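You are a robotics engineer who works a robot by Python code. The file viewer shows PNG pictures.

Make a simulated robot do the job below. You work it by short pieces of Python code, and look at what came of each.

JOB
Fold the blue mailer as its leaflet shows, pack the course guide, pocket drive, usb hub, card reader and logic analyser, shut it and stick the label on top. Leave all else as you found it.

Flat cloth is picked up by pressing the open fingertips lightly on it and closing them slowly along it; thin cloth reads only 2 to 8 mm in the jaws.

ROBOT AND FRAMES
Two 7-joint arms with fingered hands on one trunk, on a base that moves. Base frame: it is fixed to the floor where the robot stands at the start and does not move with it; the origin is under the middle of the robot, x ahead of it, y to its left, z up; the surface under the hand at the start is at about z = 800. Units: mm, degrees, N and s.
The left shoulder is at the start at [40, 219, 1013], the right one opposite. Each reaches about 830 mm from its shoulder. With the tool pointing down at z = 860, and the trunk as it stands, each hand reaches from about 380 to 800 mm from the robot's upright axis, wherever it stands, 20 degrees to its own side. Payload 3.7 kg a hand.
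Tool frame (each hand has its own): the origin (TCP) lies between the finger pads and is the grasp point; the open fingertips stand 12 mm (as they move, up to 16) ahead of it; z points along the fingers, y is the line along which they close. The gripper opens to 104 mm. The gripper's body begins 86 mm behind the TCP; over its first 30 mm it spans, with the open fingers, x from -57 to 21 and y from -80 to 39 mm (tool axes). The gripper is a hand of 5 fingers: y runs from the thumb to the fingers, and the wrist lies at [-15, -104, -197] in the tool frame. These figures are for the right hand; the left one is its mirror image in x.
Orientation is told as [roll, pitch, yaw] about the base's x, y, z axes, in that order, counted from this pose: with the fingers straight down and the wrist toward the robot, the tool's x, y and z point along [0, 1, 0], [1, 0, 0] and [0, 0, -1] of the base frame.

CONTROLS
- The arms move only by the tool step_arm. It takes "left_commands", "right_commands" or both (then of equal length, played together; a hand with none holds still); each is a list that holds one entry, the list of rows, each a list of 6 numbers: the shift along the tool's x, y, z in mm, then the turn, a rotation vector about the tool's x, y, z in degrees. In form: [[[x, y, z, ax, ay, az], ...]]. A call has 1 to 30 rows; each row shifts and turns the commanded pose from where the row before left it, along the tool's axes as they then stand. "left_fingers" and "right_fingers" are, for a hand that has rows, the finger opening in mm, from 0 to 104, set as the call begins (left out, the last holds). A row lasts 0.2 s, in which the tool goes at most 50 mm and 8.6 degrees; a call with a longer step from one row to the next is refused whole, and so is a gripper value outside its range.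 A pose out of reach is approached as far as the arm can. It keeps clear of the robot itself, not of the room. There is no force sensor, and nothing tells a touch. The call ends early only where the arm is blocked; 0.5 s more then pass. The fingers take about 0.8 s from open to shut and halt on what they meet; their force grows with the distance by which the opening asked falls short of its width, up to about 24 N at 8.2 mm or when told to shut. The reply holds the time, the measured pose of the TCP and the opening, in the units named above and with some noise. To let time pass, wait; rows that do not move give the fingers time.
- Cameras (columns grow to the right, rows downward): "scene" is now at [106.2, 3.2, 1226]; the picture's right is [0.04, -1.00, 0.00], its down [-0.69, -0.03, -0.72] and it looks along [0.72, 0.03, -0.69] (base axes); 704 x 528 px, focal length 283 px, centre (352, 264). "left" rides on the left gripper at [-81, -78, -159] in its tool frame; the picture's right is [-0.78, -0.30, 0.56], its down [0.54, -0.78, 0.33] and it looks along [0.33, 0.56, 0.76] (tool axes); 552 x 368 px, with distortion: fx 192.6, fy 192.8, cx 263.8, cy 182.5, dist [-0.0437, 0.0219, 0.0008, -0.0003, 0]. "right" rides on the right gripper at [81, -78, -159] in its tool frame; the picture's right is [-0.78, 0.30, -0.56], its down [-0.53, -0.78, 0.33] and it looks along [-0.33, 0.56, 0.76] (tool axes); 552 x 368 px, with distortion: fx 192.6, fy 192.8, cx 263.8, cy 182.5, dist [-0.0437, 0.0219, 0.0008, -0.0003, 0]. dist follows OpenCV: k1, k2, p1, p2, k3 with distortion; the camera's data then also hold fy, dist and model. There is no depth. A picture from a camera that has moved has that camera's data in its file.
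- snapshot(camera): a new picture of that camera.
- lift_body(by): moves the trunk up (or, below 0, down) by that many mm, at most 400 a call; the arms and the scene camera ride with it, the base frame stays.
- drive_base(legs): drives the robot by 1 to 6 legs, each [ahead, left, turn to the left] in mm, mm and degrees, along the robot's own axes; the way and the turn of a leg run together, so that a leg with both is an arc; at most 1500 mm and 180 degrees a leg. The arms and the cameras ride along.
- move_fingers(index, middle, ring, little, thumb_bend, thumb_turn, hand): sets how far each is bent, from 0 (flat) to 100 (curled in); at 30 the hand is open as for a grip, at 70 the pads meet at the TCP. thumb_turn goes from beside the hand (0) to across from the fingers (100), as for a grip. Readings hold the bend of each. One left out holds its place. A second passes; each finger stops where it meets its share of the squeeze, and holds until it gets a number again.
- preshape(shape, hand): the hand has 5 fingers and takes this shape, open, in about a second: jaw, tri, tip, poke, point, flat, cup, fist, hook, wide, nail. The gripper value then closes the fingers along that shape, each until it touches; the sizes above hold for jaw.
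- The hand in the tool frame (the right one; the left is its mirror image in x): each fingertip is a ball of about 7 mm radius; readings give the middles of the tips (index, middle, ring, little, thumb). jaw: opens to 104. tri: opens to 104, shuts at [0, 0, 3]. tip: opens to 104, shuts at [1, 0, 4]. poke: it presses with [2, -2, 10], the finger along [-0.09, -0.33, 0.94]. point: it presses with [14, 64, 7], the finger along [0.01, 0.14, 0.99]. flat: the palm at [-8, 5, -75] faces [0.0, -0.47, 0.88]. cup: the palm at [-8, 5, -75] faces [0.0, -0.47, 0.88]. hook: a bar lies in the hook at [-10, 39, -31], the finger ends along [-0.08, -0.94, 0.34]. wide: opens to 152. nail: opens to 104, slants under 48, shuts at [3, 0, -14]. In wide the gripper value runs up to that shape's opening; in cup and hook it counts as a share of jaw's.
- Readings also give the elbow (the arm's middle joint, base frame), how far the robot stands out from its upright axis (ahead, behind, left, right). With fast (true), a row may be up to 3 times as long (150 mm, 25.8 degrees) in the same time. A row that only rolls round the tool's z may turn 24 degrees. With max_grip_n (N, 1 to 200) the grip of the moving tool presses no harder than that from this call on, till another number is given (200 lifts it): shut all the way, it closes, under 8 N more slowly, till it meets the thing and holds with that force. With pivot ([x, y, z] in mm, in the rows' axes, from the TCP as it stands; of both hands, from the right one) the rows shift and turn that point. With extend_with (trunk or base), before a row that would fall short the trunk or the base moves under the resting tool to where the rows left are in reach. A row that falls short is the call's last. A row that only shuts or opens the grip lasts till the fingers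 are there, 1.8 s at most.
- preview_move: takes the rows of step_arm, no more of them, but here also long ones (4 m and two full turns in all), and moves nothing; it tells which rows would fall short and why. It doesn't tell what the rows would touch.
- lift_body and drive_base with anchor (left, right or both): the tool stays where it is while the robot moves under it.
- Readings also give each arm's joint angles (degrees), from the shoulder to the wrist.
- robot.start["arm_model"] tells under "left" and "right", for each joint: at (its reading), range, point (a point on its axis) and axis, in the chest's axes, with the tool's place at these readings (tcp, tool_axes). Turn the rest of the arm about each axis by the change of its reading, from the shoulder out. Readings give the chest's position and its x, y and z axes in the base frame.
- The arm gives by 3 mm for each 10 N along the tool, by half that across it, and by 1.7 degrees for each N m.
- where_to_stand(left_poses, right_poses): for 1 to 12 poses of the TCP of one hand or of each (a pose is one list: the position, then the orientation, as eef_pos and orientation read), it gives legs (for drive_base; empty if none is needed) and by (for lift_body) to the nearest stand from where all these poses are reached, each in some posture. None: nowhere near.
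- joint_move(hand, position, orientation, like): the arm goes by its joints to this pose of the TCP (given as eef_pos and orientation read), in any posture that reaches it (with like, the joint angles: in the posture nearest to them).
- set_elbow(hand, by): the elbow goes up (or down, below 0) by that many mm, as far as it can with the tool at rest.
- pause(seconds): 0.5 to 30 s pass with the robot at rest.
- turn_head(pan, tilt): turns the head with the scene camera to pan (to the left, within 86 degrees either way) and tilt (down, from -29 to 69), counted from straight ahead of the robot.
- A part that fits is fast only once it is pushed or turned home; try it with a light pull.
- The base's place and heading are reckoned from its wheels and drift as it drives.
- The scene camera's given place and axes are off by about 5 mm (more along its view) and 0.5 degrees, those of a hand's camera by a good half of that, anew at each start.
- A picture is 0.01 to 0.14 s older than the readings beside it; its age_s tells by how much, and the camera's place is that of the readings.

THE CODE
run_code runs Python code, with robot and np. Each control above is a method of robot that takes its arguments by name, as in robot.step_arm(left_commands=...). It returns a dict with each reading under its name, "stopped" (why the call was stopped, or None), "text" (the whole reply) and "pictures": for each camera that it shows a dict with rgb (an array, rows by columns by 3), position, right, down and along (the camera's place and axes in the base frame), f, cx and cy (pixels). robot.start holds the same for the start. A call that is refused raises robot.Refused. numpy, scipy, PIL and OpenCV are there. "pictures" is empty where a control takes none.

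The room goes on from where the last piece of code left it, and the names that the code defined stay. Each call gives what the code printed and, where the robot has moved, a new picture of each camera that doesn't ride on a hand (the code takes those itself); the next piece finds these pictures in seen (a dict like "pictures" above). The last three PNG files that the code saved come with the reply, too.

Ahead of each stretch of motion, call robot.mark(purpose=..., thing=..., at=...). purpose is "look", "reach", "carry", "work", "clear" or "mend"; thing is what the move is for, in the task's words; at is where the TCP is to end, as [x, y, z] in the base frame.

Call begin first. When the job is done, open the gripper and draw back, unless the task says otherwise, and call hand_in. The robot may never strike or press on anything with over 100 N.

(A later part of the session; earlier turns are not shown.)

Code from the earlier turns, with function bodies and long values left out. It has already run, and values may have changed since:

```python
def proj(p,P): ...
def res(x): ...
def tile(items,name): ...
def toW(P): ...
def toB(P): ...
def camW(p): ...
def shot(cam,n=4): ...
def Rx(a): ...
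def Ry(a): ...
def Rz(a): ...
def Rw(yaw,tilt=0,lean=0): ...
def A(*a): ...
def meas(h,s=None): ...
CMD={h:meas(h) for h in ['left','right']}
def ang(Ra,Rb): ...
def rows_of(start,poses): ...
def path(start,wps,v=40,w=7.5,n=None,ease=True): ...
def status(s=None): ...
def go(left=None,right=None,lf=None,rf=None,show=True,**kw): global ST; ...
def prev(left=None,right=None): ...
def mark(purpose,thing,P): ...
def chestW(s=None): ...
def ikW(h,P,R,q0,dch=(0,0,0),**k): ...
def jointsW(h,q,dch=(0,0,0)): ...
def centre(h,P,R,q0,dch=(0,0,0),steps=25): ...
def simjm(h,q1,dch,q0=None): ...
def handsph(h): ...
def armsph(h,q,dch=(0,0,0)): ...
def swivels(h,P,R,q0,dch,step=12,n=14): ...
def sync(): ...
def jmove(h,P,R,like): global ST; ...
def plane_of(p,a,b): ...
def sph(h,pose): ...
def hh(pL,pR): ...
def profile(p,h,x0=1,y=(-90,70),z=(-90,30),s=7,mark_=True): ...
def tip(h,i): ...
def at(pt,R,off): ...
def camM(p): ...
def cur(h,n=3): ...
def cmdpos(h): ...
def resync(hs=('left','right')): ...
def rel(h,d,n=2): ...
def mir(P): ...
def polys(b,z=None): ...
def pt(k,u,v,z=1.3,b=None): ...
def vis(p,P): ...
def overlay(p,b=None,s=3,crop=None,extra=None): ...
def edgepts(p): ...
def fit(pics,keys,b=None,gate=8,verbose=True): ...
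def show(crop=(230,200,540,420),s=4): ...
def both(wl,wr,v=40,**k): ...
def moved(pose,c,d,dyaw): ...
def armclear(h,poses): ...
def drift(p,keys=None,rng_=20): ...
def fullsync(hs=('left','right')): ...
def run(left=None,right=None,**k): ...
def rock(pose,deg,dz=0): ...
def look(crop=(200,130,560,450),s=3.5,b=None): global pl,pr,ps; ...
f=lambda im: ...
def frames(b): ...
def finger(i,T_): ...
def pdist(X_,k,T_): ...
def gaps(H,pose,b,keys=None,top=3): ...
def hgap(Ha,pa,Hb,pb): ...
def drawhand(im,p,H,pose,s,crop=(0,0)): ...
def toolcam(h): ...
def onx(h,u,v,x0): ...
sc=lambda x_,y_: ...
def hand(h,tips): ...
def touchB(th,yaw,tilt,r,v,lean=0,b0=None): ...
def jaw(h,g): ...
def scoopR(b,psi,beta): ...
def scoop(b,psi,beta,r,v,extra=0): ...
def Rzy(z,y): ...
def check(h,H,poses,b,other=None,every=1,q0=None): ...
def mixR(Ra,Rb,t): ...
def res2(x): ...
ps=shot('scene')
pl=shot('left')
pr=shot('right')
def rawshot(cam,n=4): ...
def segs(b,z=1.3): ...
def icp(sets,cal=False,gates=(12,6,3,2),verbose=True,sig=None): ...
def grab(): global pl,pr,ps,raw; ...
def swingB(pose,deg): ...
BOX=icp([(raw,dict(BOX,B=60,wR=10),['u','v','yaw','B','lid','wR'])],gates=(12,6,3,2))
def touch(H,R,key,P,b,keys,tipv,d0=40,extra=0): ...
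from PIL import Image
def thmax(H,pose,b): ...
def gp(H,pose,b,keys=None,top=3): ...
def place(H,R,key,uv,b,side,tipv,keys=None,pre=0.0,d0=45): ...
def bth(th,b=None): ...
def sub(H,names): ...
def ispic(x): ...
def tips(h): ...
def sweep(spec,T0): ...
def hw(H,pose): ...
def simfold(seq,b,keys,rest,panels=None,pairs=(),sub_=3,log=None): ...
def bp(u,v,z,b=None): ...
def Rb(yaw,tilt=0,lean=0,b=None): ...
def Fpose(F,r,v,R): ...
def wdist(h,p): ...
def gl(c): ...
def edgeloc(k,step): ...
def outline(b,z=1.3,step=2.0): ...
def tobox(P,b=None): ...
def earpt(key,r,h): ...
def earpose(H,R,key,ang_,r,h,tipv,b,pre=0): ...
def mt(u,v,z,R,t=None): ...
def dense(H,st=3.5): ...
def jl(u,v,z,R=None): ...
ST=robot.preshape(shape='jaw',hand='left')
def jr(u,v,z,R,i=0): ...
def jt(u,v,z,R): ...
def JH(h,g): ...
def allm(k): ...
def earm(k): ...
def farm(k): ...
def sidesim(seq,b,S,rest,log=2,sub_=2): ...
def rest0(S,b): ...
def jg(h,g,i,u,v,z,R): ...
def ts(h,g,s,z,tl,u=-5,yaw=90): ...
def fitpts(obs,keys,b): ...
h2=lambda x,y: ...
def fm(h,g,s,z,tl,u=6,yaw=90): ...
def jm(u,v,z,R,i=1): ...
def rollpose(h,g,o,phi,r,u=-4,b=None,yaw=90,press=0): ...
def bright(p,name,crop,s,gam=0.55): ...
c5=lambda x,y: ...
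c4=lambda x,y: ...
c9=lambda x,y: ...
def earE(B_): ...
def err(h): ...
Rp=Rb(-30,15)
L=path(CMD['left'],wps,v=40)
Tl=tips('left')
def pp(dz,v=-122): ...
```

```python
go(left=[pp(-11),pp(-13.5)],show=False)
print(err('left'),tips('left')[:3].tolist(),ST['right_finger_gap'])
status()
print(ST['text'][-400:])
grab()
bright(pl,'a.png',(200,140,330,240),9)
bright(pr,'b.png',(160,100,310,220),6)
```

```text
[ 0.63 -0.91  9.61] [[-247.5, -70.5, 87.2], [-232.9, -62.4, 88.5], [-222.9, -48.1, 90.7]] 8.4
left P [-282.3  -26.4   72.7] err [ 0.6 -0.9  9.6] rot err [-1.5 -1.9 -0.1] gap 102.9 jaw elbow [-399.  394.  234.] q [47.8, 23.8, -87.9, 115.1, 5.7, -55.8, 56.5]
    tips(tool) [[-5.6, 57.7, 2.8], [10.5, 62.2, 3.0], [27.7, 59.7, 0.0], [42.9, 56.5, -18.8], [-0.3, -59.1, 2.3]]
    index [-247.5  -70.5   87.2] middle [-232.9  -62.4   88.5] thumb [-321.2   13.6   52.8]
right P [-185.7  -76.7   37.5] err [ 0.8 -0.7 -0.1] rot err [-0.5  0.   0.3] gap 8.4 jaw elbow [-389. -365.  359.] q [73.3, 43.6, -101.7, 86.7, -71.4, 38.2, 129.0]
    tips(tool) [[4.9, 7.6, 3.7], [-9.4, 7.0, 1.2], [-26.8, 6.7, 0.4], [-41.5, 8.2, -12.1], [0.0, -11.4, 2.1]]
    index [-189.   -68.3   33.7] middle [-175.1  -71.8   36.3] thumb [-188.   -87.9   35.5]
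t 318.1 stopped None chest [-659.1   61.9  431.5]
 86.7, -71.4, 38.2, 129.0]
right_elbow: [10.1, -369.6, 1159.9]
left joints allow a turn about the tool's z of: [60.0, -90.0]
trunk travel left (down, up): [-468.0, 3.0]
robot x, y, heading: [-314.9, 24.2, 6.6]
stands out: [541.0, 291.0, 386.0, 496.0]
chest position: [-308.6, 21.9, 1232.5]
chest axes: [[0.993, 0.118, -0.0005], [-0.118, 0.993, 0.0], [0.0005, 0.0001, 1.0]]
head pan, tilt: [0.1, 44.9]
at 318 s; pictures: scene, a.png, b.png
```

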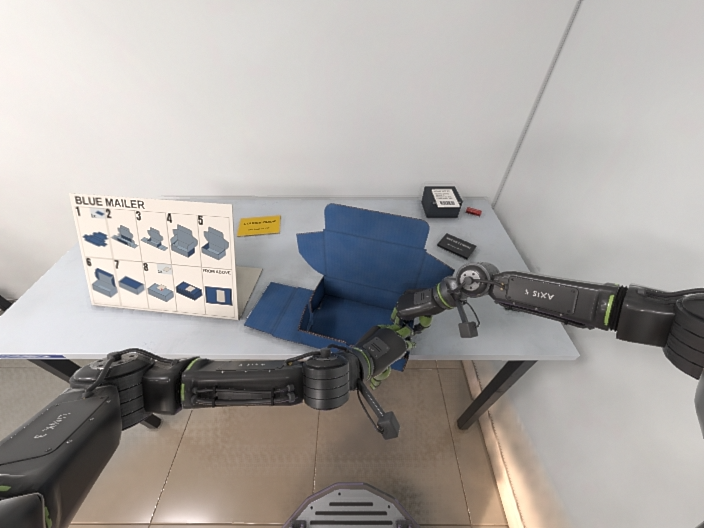

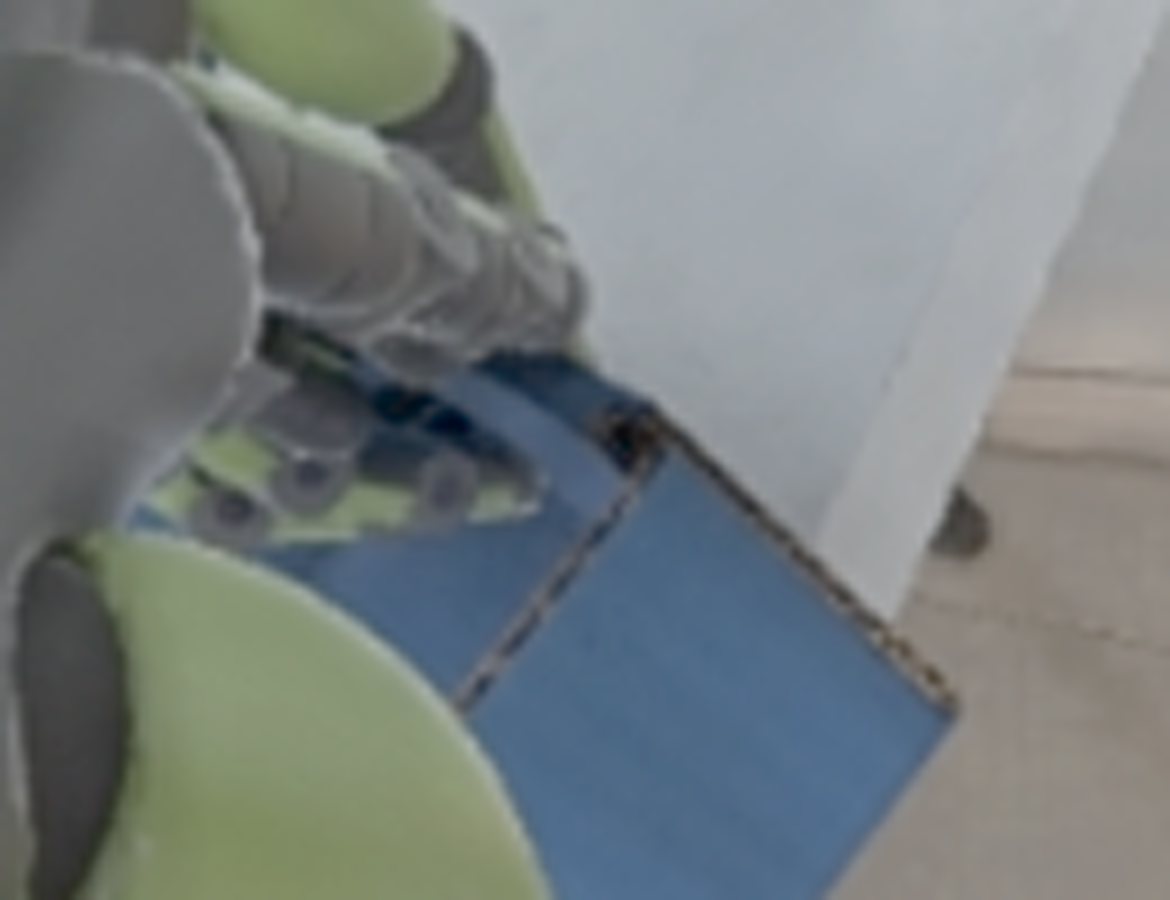

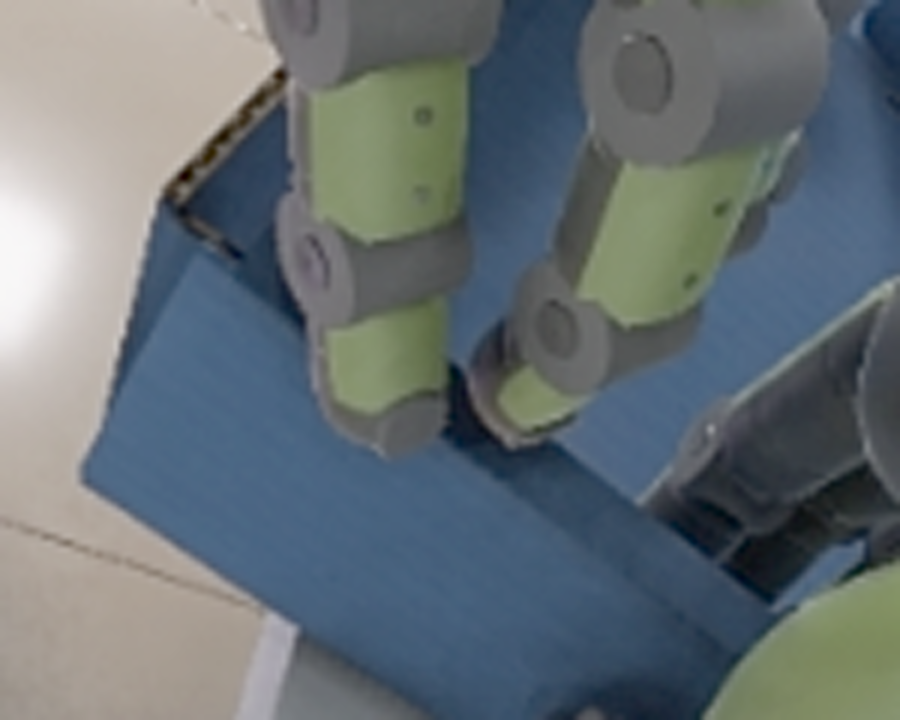

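```python
def avg(cam,n=6):
    ims=[robot.snapshot(camera=cam)['pictures'][cam]['rgb'].astype(float) for _ in range(n)]
    return np.mean(ims,0)
print(pl.keys())
al=avg('left',4)
pa=dict(pl); pa['rgb']=al.astype(np.uint8)
bright(pa,'a.png',(250,170,290,210),24)
for sR in (90,68):
    b=dict(BOX,sR=sR,iR=180-sR)
    print(sR,[ (k,np.round(proj(pl,pt(k,u,v,1.3,b))[0],1).tolist()) for k,u,v in [('oR',-83,-125.5),('oR',-83,-203.5),('sR',-79,-203.5),('sR',-79,-209.5),('iR',-78.5,-220),('F',-159,-122.5)]])
bright(ps,'c.png',(230,190,480,400),5)
```

```text
dict_keys(['position', 'right', 'down', 'along', 'f', 'cx', 'cy', 'fy', 'dist', 'model', 'age_s', 'rgb', 'cam', 'E'])
90 [('oR', [306.7, 221.6]), ('oR', [270.1, 189.9]), ('sR', [268.2, 188.7]), ('sR', [264.8, 193.1]), ('iR', [270.5, 197.9]), ('F', [272.1, 194.7])]
68 [('oR', [306.7, 221.6]), ('oR', [270.1, 189.9]), ('sR', [268.2, 188.7]), ('sR', [263.7, 191.7]), ('iR', [269.5, 196.5]), ('F', [272.1, 194.7])]
at 318 s; pictures: a.png, c.png
```

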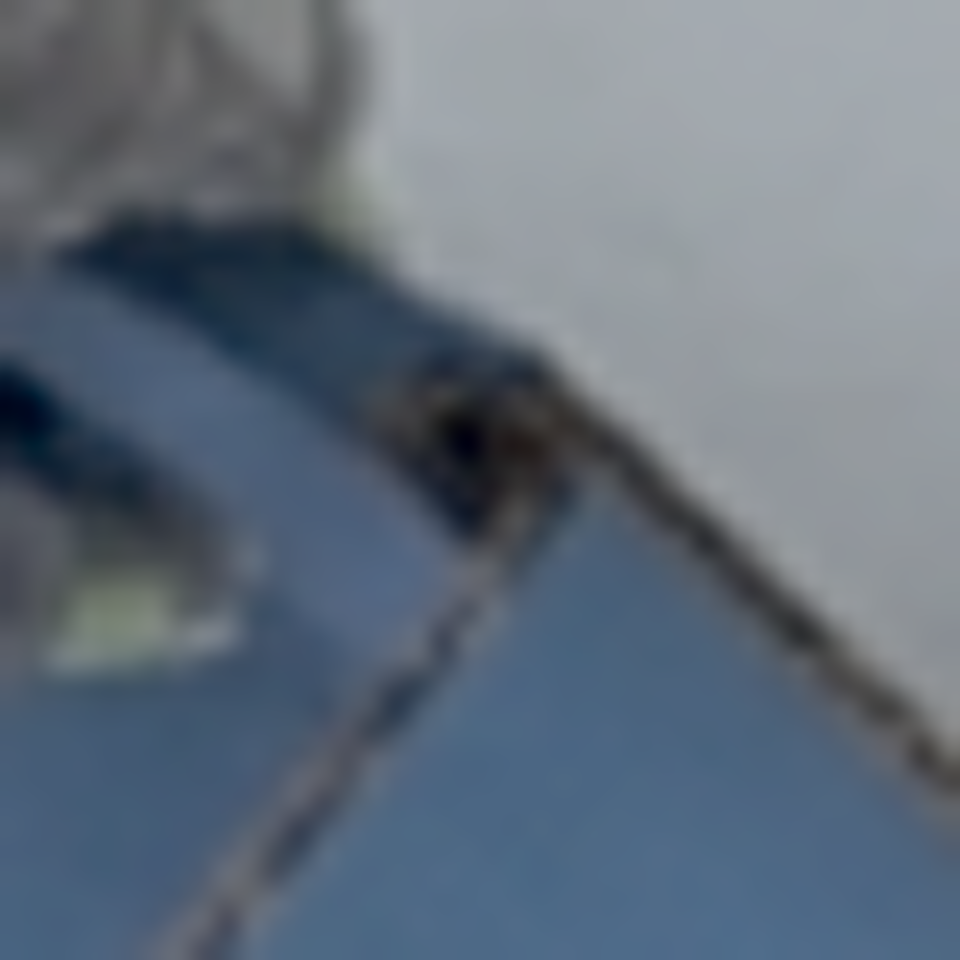

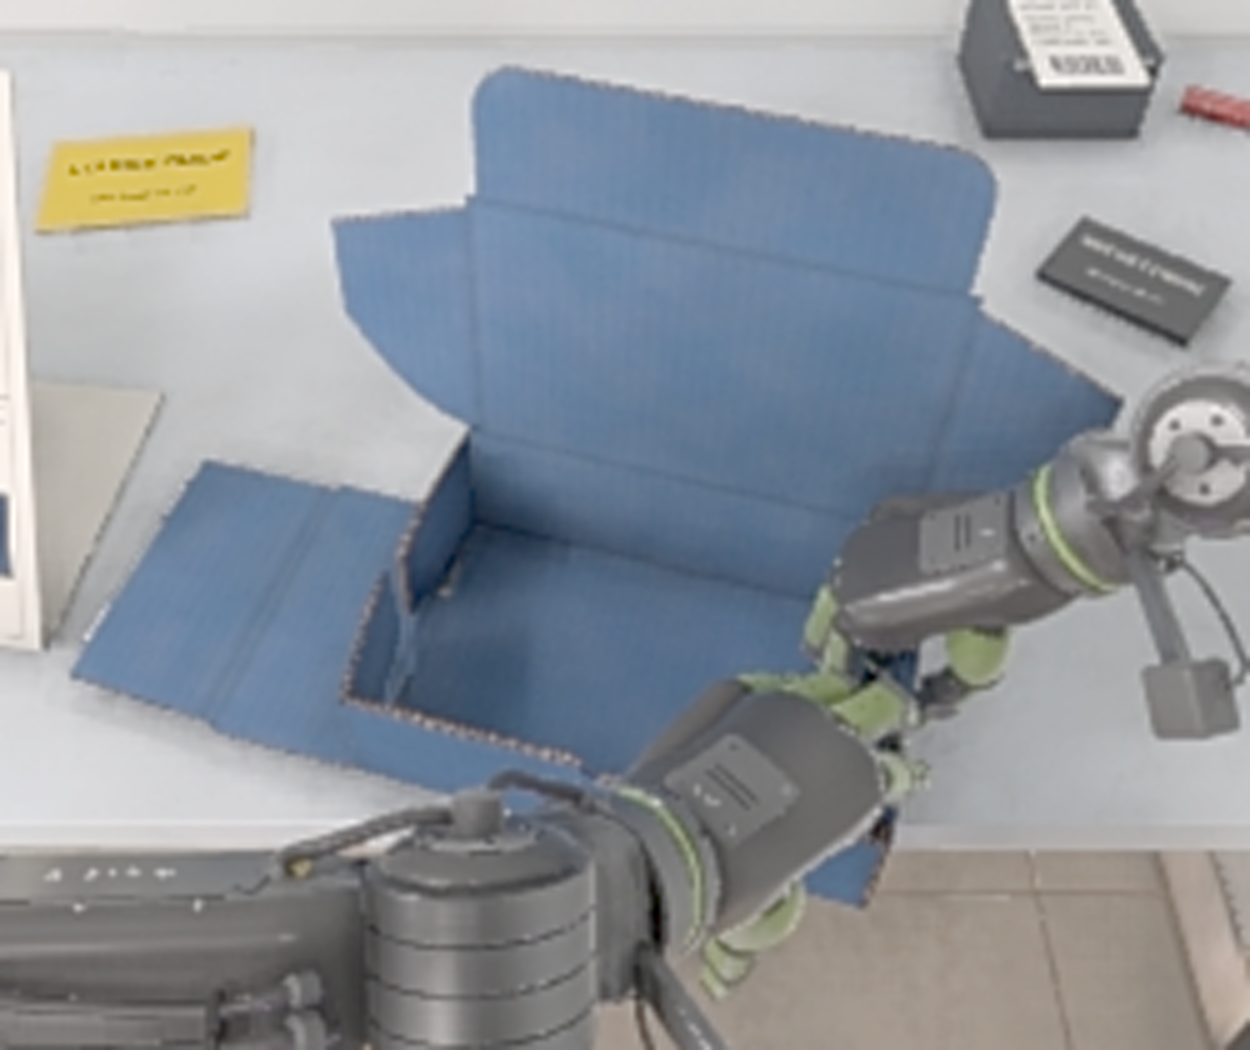

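```python
Pr,Rr=CMD['right']
mark('work','blue mailer right inner wall tabs',Pr+A(0,0,-8))
go(left=[pp(-13.5,-120.5)]*4,right=[(Pr+A(0,0,-d),Rr) for d in (1,4,7,8)],rf=0,max_grip_n=12)
grab()
bright(pl,'a.png',(230,155,300,215),16)
bright(pr,'b.png',(160,100,310,220),6)
```

```text
left P [-280.5  -24.7   72. ] err [ 2.  -0.7  8.9] rot err [-1.6 -1.9 -0.3] gap 102.9 jaw elbow [-398.  393.  232.] q [47.8, 24.1, -87.8, 115.1, 5.8, -55.4, 56.4]
    tips(tool) [[-5.6, 57.7, 2.8], [11.0, 61.2, 4.3], [27.7, 59.7, 0.0], [42.9, 56.5, -18.8], [-0.3, -59.1, 2.3]]
    index [-245.9  -68.9   86.7] middle [-231.3  -60.1   86.4] thumb [-319.2   15.4   52. ]
right P [-185.2  -74.    36. ] err [1.3 2.  6.4] rot err [-0.2 -0.1  0.1] gap 9.8 jaw elbow [-394. -361.  356.] q [72.8, 43.3, -101.5, 86.2, -71.2, 37.8, 128.7]
    tips(tool) [[6.3, 8.4, 3.0], [-10.6, 8.0, 1.5], [-28.7, 6.8, 0.3], [-41.5, 8.2, -12.1], [0.0, -12.8, 2.6]]
    index [-189.6  -64.5   33. ] middle [-173.2  -68.3   34.5] thumb [-187.8  -86.5   33.4]
t 319.2 stopped None chest [-661.    62.6  430.8]
Traceback (most recent call last):
  File "code167", line 4, in <module>
    grab()
    ~~~~^^
  File "code68", line 48, in grab
    raw=[rawshot(c) for c in ('scene','left','right')]; ps,pl,pr=[corr(p,CAL[p['cam']]) for p in raw]; return raw
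         ~~~~~~~^^^
  File "code68", line 4, in rawshot
    def rawshot(cam,n=4): p=camW(avg(cam,n)); p['cam']=cam; p['E']=edgepts(p); return p
                            ~~~~^^^^^^^^^^^^
  File "code13", line 6, in camW
    q=dict(p); q['position']=toW(p['position'])
ValueError: dictionary update sequence element #0 has length 704; 2 is required
at 319 s; pictures: scene
```

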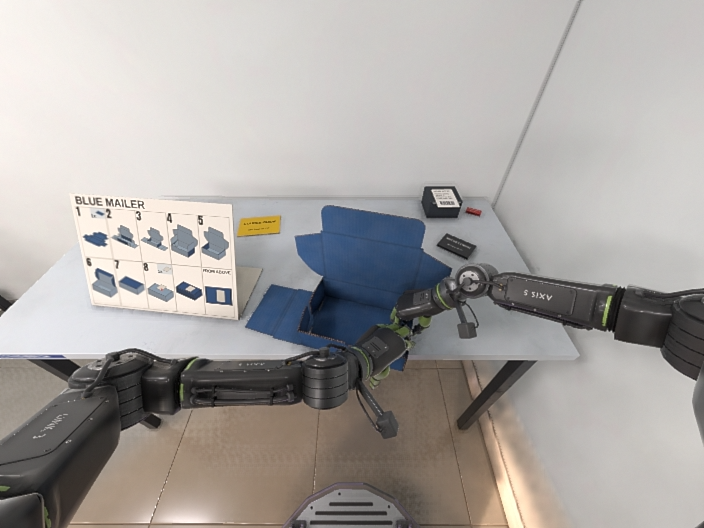

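```python
def avg(cam,n=4):
    P=[robot.snapshot(camera=cam)['pictures'][cam] for _ in range(n)]
    p=dict(P[-1]); p['rgb']=np.round(np.mean([x['rgb'].astype(float) for x in P],0)).astype(np.uint8)
    for k in ('position','right','down','along'):
        p[k]=np.mean([np.array(x[k],float) for x in P],0)
    for k in ('right','down','along'): p[k]=p[k]/np.linalg.norm(p[k])
    return p
grab()
bright(pl,'a.png',(230,155,300,215),16)
bright(pr,'b.png',(160,100,310,220),6)
```

```text
at 319 s; pictures: a.png, b.png
```

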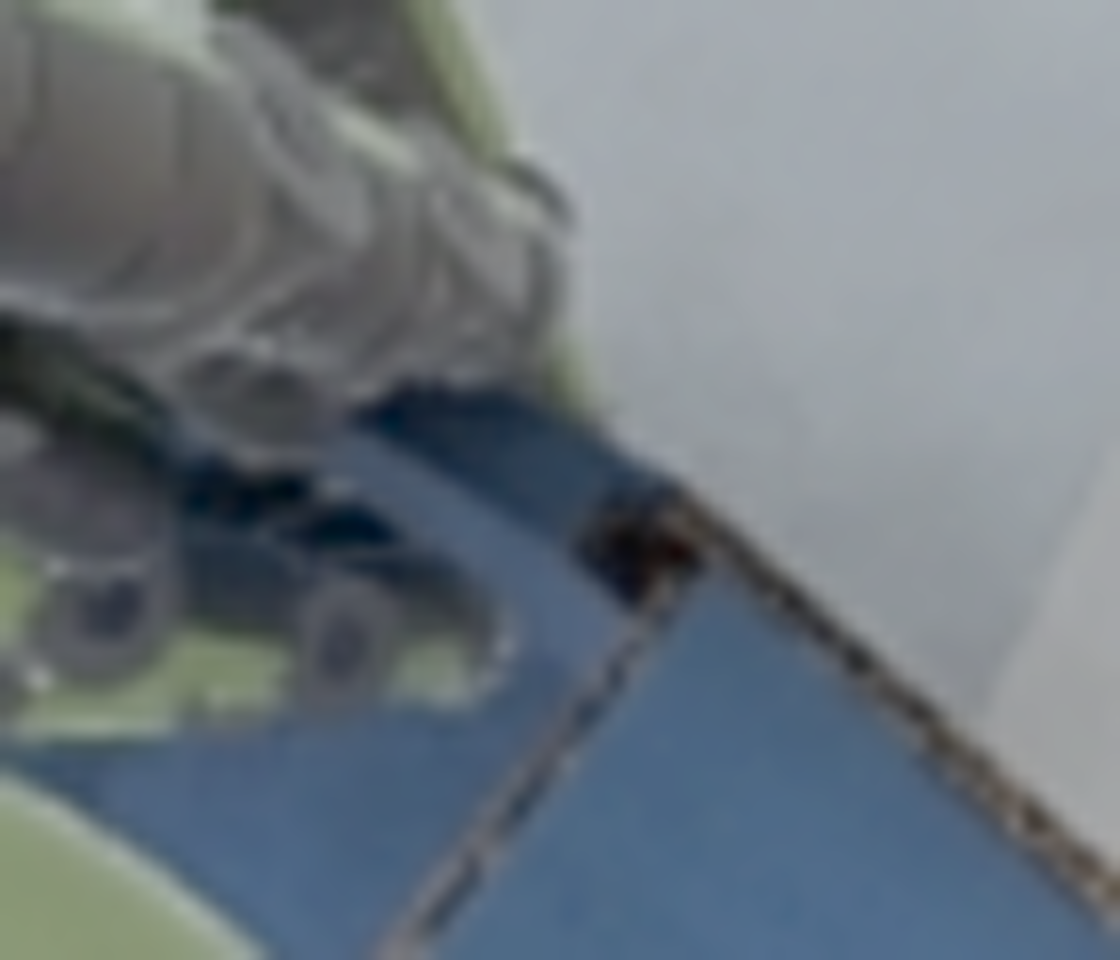

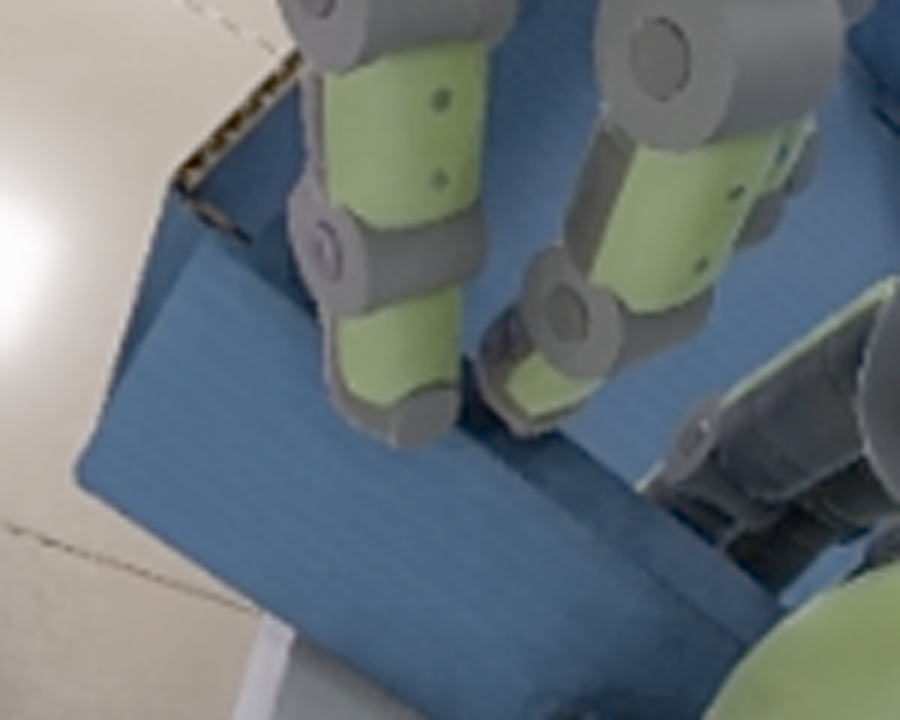

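```python
go(left=[pp(-14.5,-120),pp(-15.5,-120),pp(-15.5,-120)],right=[(Pr+A(0,0,-d),Rr) for d in (10,12,12)])
grab()
bright(pl,'a.png',(230,155,300,215),16)
bright(pr,'b.png',(160,100,310,220),6)
```

```text
left P [-280.6  -23.9   71.3] err [ 1.8 -0.4 10.2] rot err [-1.7 -2.2 -0.2] gap 102.9 jaw elbow [-403.  396.  231.] q [47.7, 24.1, -87.7, 114.8, 5.4, -55.0, 56.4]
    tips(tool) [[-5.6, 57.7, 2.8], [11.2, 60.1, 3.9], [27.7, 59.7, 0.0], [42.9, 56.5, -18.8], [-0.3, -59.1, 2.3]]
    index [-246.   -68.1   86.1] middle [-232.   -58.3   85.9] thumb [-319.3   16.    51.1]
right P [-184.6  -74.7   34.4] err [1.9 1.4 8.8] rot err [-0.1 -0.2  0.1] gap 9.5 jaw elbow [-388. -357.  354.] q [72.6, 43.1, -101.3, 85.8, -71.1, 37.7, 128.3]
    tips(tool) [[6.3, 8.4, 3.0], [-10.9, 6.5, 1.4], [-27.3, 6.5, -1.1], [-41.5, 8.2, -12.1], [0.0, -12.8, 2.6]]
    index [-189.   -65.1   31.4] middle [-172.6  -70.5   33. ] thumb [-187.2  -87.2   31.8]
t 320.3 stopped None chest [-662.3   62.7  430.3]
at 320 s; pictures: scene, a.png, b.png
```

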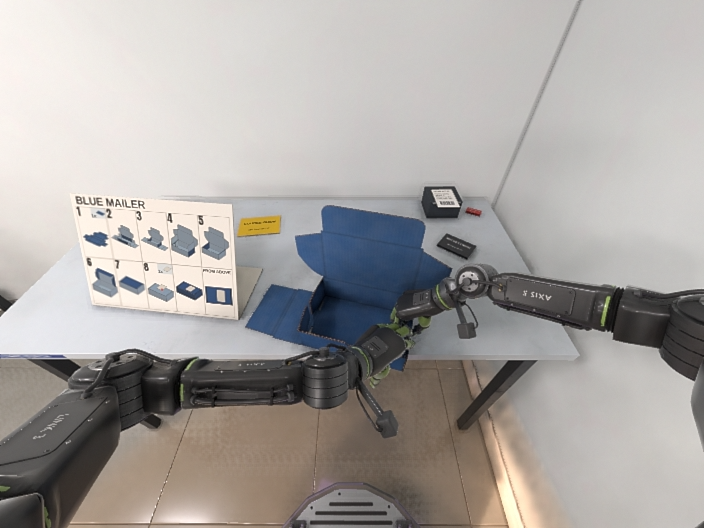

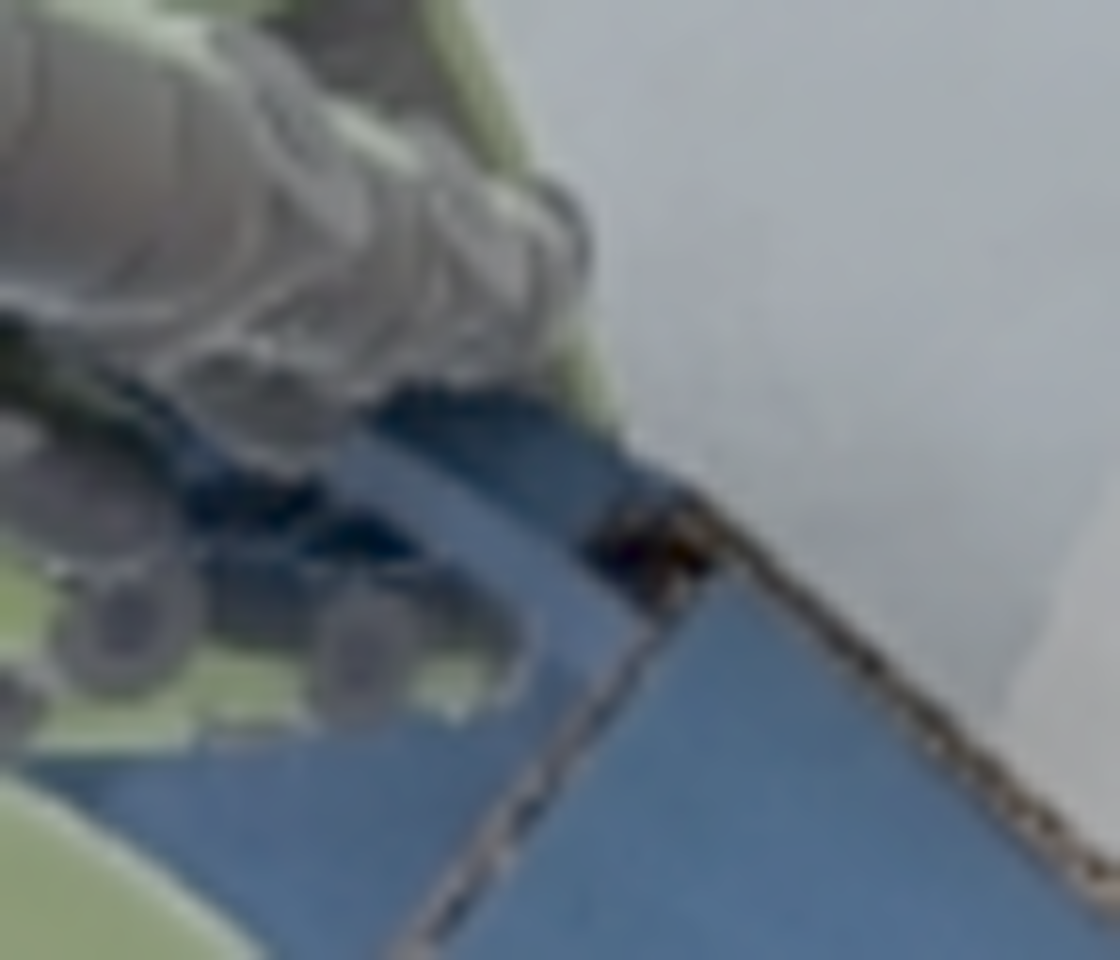

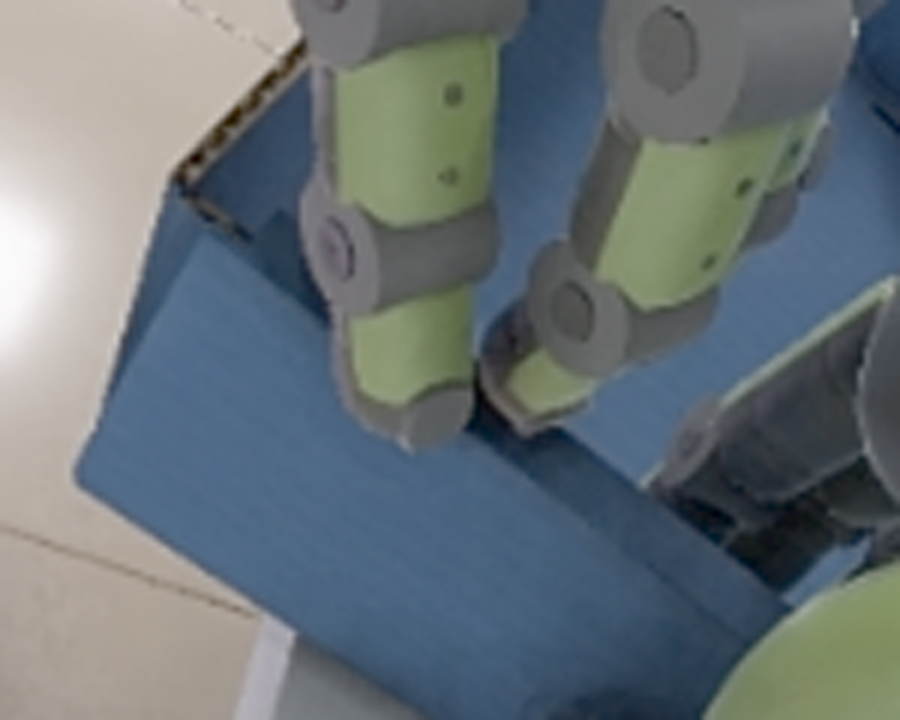

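```python
go(right=[(Pr+A(0,0,-7),Rr),(Pr+A(0,0,-4),Rr),(Pr+A(0,0,-4),Rr)],rf=24,max_grip_n=200)
grab()
bright(pl,'a.png',(230,155,300,215),16)
mark('clear','blue mailer right side wall top',pp(14)[0])
go(left=[pp(-6,-120),pp(5,-119),pp(14,-116)])
grab()
bright(pl,'b.png',(215,150,305,230),12)
bright(pr,'c.png',(160,100,310,220),6)
```

```text
left P [-280.3  -24.8   72.1] err [ 2.1 -1.3 11. ] rot err [-1.9 -2.2 -0.4] gap 102.9 jaw elbow [-403.  396.  231.] q [47.7, 24.1, -87.7, 115.0, 5.3, -55.1, 56.4]
    tips(tool) [[-5.6, 57.7, 2.8], [11.6, 59.2, 4.2], [27.7, 59.7, 0.0], [42.9, 56.5, -18.8], [-0.3, -59.1, 2.3]]
    index [-245.8  -69.    87.1] middle [-232.1  -58.4   86.4] thumb [-318.8   15.2   51.7]
right P [-187.   -75.    33.4] err [-0.5  1.  -0.2] rot err [-0.4  0.4  0.2] gap 25.3 jaw elbow [-391. -361.  357.] q [72.8, 43.4, -101.7, 86.5, -71.4, 37.8, 128.9]
    tips(tool) [[5.9, 18.9, 4.1], [-10.9, 19.4, 3.0], [-28.0, 19.9, 0.0], [-41.7, 21.3, -12.6], [-0.2, -20.2, 3.0]]
    index [-189.   -55.3   29.2] middle [-172.4  -58.2   30.2] thumb [-191.   -94.8   30.6]
t 321.5 stopped None chest [-660.4   61.8  430.4]
left P [-281.5  -19.    89.8] err [-0.2  0.7 -0.8] rot err [-0.1 -0.1 -0.1] gap 102.6 jaw elbow [-386.  398.  248.] q [51.8, 24.4, -87.5, 117.9, 11.9, -59.3, 55.9]
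    tips(tool) [[-5.6, 57.7, 2.8], [11.1, 56.6, 3.9], [27.7, 59.7, 0.0], [42.9, 56.5, -18.8], [-0.3, -59.1, 2.3]]
    index [-246.3  -63.4  102.1] middle [-234.8  -51.3  100.8] thumb [-321.    21.4   72.2]
right P [-188.   -76.9   32.9] err [-1.4 -0.9 -0.7] rot err [-0.3  0.3  0.3] gap 25.9 jaw elbow [-392. -362.  354.] q [73.1, 43.8, -101.7, 87.0, -71.6, 37.8, 129.3]
    tips(tool) [[5.9, 18.9, 4.1], [-10.9, 19.4, 3.0], [-28.0, 19.9, 0.0], [-41.7, 21.3, -12.6], [-0.2, -20.2, 3.0]]
    index [-189.9  -57.2   28.7] middle [-173.4  -60.1   29.8] thumb [-191.9  -96.7   30. ]
t 322.6 stopped None chest [-658.4   61.7  429.3]
at 323 s; pictures: scene, a.png, b.png, c.png
```

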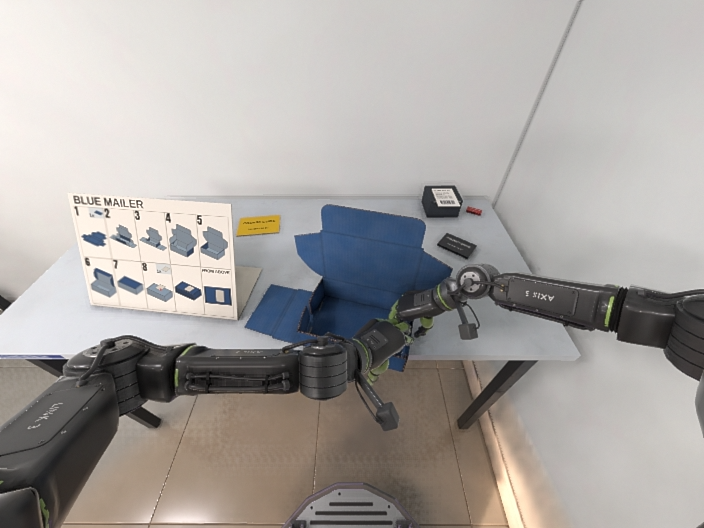

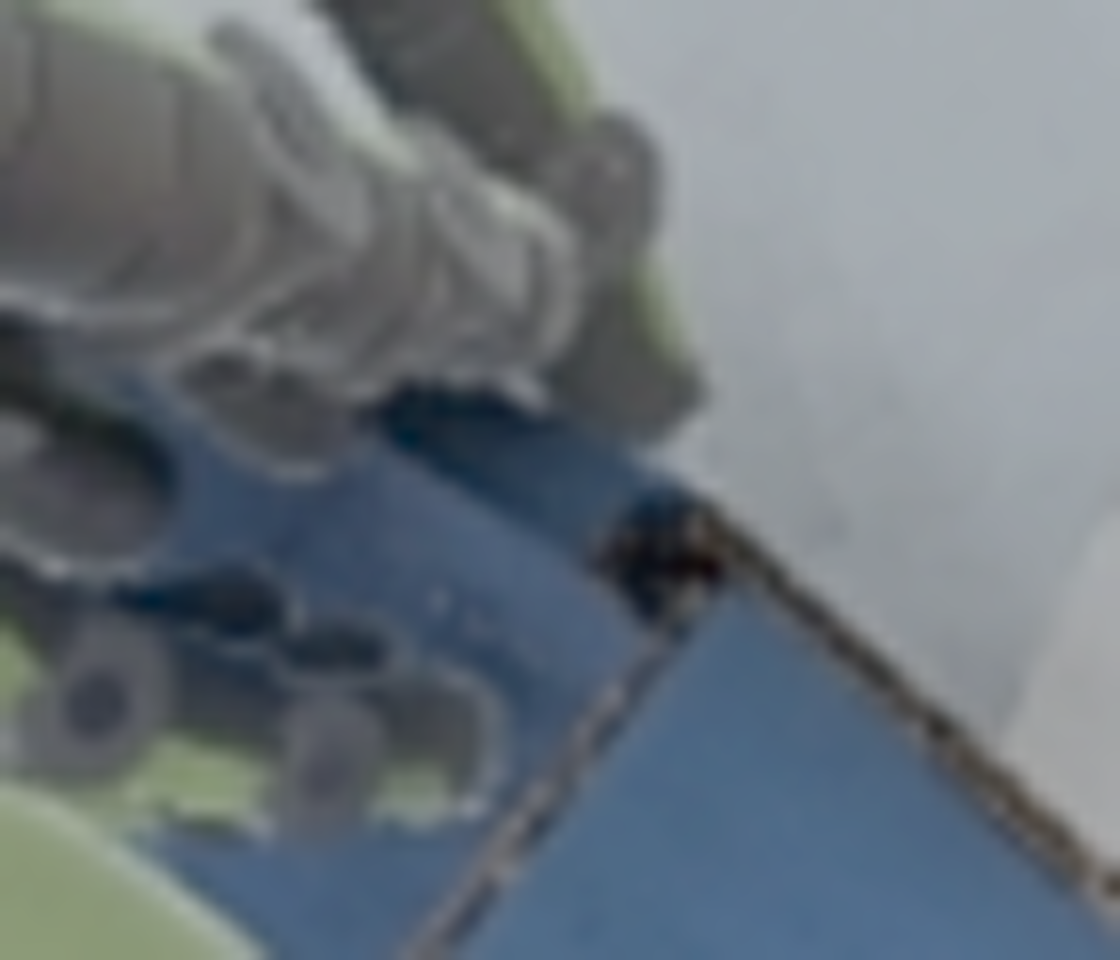

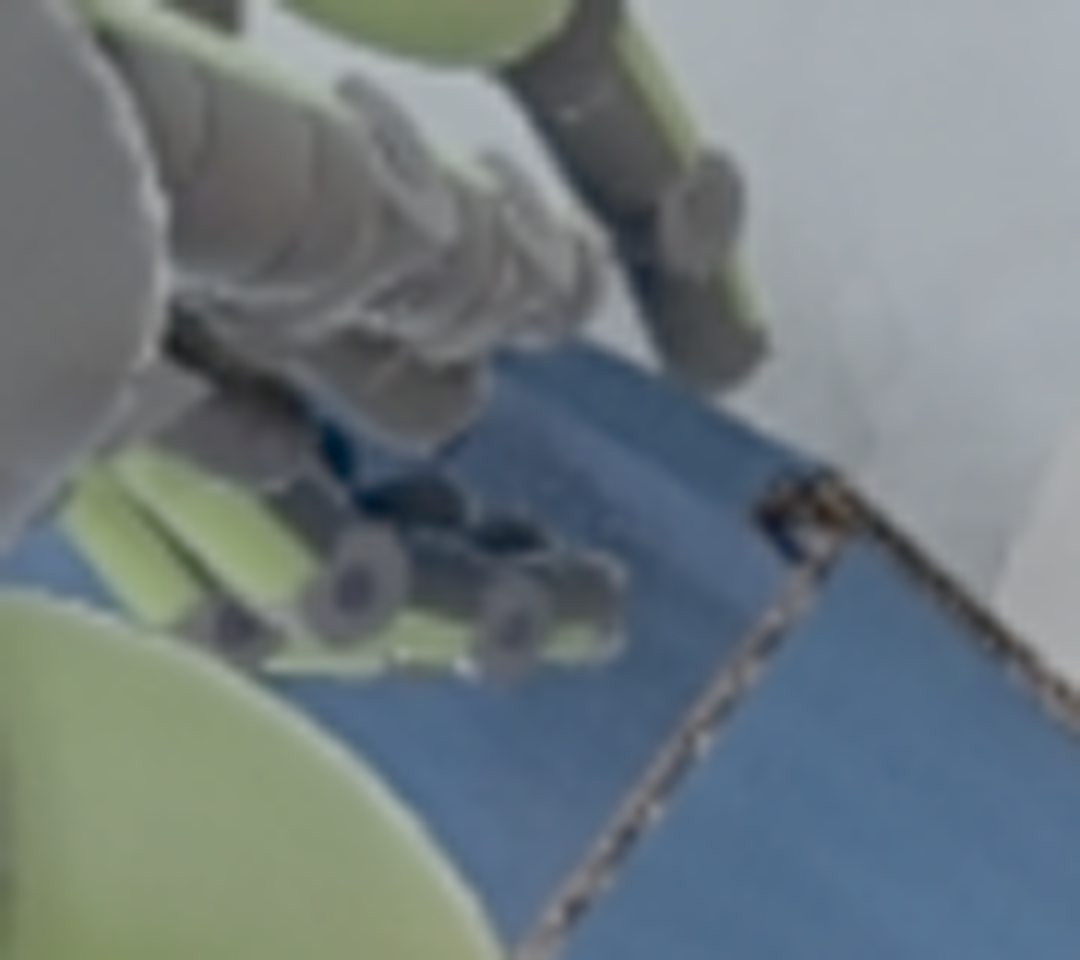

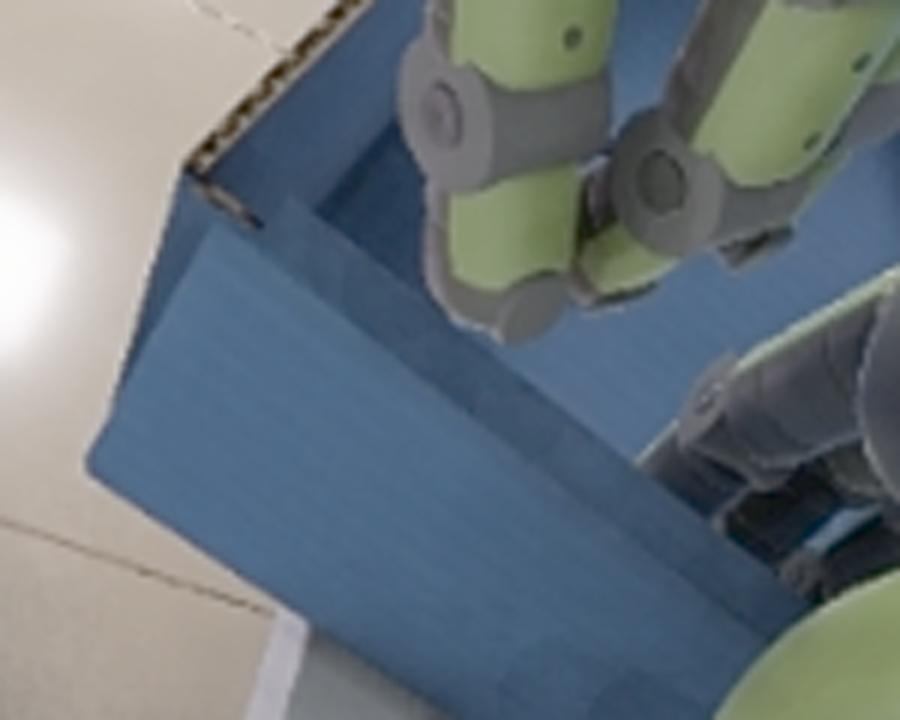

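```python
BOX['sR']=80; BOX['iR']=100
try:
    r=icp([(raw,BOX,['u','v','yaw','F','B','eFL','eBL'])],gates=(6,4,2))
    print(r)
except Exception as e: print(e)
Image.fromarray(overlay(ps,BOX,4,(230,190,480,400))).save('a.png')
pR=CMD['right']; Pb=tobox(pR[0]); print(Pb, ang(pR[1],Rb(90,0)))
qR=np.array(ST['right_joint angles'])
def carry(b0,b1,p):
    Rr=Rz(b1['yaw']-b0['yaw']); return (bp(*(tobox(p[0],b0)+A(0,0,0)),b1)+(p[0]-bp(*tobox(p[0],b0),b0)),Rr@p[1])
for yw,u,v in [(6,-178,20),(12,-168,20),(16,-160,20),(12,-168,60),(12,-168,-20)]:
    b1=dict(BOX,yaw=yw,u=u,v=v)
    p=carry(BOX,b1,pR)
    q,e=ikW('right',p[0],p[1],qR)
    print(yw,u,v,np.round(p[0]),np.round(q),round(e,2),'corner',np.round(bp(-75.5,285.5,0,b1)),np.round(bp(75.5,285.5,0,b1)))
    prev(right=[p])
print([j['range'] for j in robot.start['arm_model']['right']['joints']] if 'joints' in robot.start['arm_model']['right'] else robot.start['arm_model']['right'])
print(ts('left',66,60,69,57), tobox(ts('left',66,60,69,57)[0]), tobox(ts('right',66,60,69,57)[0]))
```

```text
u -156.3(0.2) v 41.8(0.2) yaw -15.4(0.1) F 84.8(0.3) B 90.9(0.1) eFL 84.0(25.0) eBL 75.9(1.6)
  n,px [(376, 0.58), (463, 0.2), (446, 0.39)]
{'u': -156.34907091071548, 'v': 41.764398531349016, 'yaw': -15.448120850701759, 'F': 84.76263335481788, 'B': 90.93110179241319, 'lid': 0, 'tuck': 0.6075403596294907, 'eFL': 84.0, 'eBL': 75.91232283374293, 'oL': 0.0, 'sL': 0.0, 'iL': 0.0, 'wL': -0.6769177042930448, 'eFR': 90, 'eBR': 90, 'oR': 90, 'sR': 80, 'iR': 100, 'wR': 10, 'pitch': 0.0, 'dz': 0.0}
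[   3.83 -124.75   33.64] 3.9052019710296006
6 -178 20 [-161. -104.   34.] [ 70.  37. -94.  67. -59.  60.  94.] 0.24 corner [-283.  296.    0.] [-133.  312.    0.]
every row is in reach
right fingertips at the last pose, as now bent (base frame): [[194.0, -67.0, 831.0], [211.0, -62.0, 831.0], [227.0, -56.0, 835.0], [240.0, -51.0, 847.0], [211.0, -102.0, 832.0]]
12 -168 20 [-138. -101.   34.] [ 71.  30. -93.  54. -57.  68.  85.] 0.03 corner [-301.  284.    0.] [-154.  315.    0.]
every row is in reach
right fingertips at the last pose, as now bent (base frame): [[215.0, -63.0, 831.0], [231.0, -56.0, 831.0], [246.0, -49.0, 835.0], [259.0, -42.0, 847.0], [236.0, -97.0, 832.0]]
16 -160 20 [-122.  -99.   34.] [ 71.  24. -92.  43. -56.  74.  78.] 0.27 corner [-311.  274.    0.] [-166.  315.    0.]
every row is in reach
right fingertips at the last pose, as now bent (base frame): [[230.0, -60.0, 831.0], [245.0, -52.0, 831.0], [260.0, -43.0, 835.0], [272.0, -36.0, 847.0], [253.0, -92.0, 832.0]]
12 -168 60 [-138.  -61.   34.] [ 71.  26. -93.  54. -58.  66.  89.] 0.01 corner [-301.  324.    0.] [-154.  355.    0.]
every row is in reach
right fingertips at the last pose, as now bent (base frame): [[210.0, -23.0, 831.0], [226.0, -17.0, 831.0], [241.0, -9.0, 834.0], [254.0, -3.0, 846.0], [231.0, -57.0, 832.0]]
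12 -168 -20 [-138. -141.   34.] [ 70.  33. -92.  52. -56.  71.  81.] 0.07 corner [-301.  244.    0.] [-154.  275.    0.]
every row is in reach
right fingertips at the last pose, as now bent (base frame): [[220.0, -103.0, 831.0], [236.0, -96.0, 831.0], [251.0, -89.0, 835.0], [263.0, -82.0, 847.0], [241.0, -136.0, 832.0]]
{'at': [78.08, 48.11, -49.39, 122.57, -116.09, 105.8, -120.63], 'range': [[-66.0, 170.0], [-23.0, 147.0], [-147.0, 147.0], [2.0, 144.0], [-164.0, 164.0], [-115.0, 115.0], [-172.0, 172.0]], 'point': [[39.0, -150.7, 0.6], [39.0, -219.2, 0.6], [101.2, -290.0, -12.5], [260.0, -445.2, -32.5], [299.7, -374.7, 18.8], [344.9, -209.9, 120.9], [378.1, -209.9, 77.1]], 'axis': [[0.0, -1.0, -0.0001], [-0.2056, 0.0001, -0.9786], [0.6535, -0.7444, -0.1373], [-0.3181, -0.4347, 0.8425], [0.2271, 0.8279, 0.5129], [-0.6867, 0.5096, -0.5185], [0.6026, 0.0002, -0.798]], 'slides': [False, False, False, False, False, False, False], 'tcp': [449.6, -194.8, -76.2], 'tool_axes': [[0.0, 1.0, 0.0002], [1.0, 0.0, 0.001], [0.001, 0.0002, -1.0]]}
(array([-115.51,  205.77,  104.13]), array([[ 0.96, -0.15, -0.23],
       [-0.27, -0.52, -0.81],
       [ 0.  ,  0.84, -0.54]])) [ -5.   165.7  104.13] [  -5.   -165.7   104.13]
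at 323 s; pictures: scene, a.png
```

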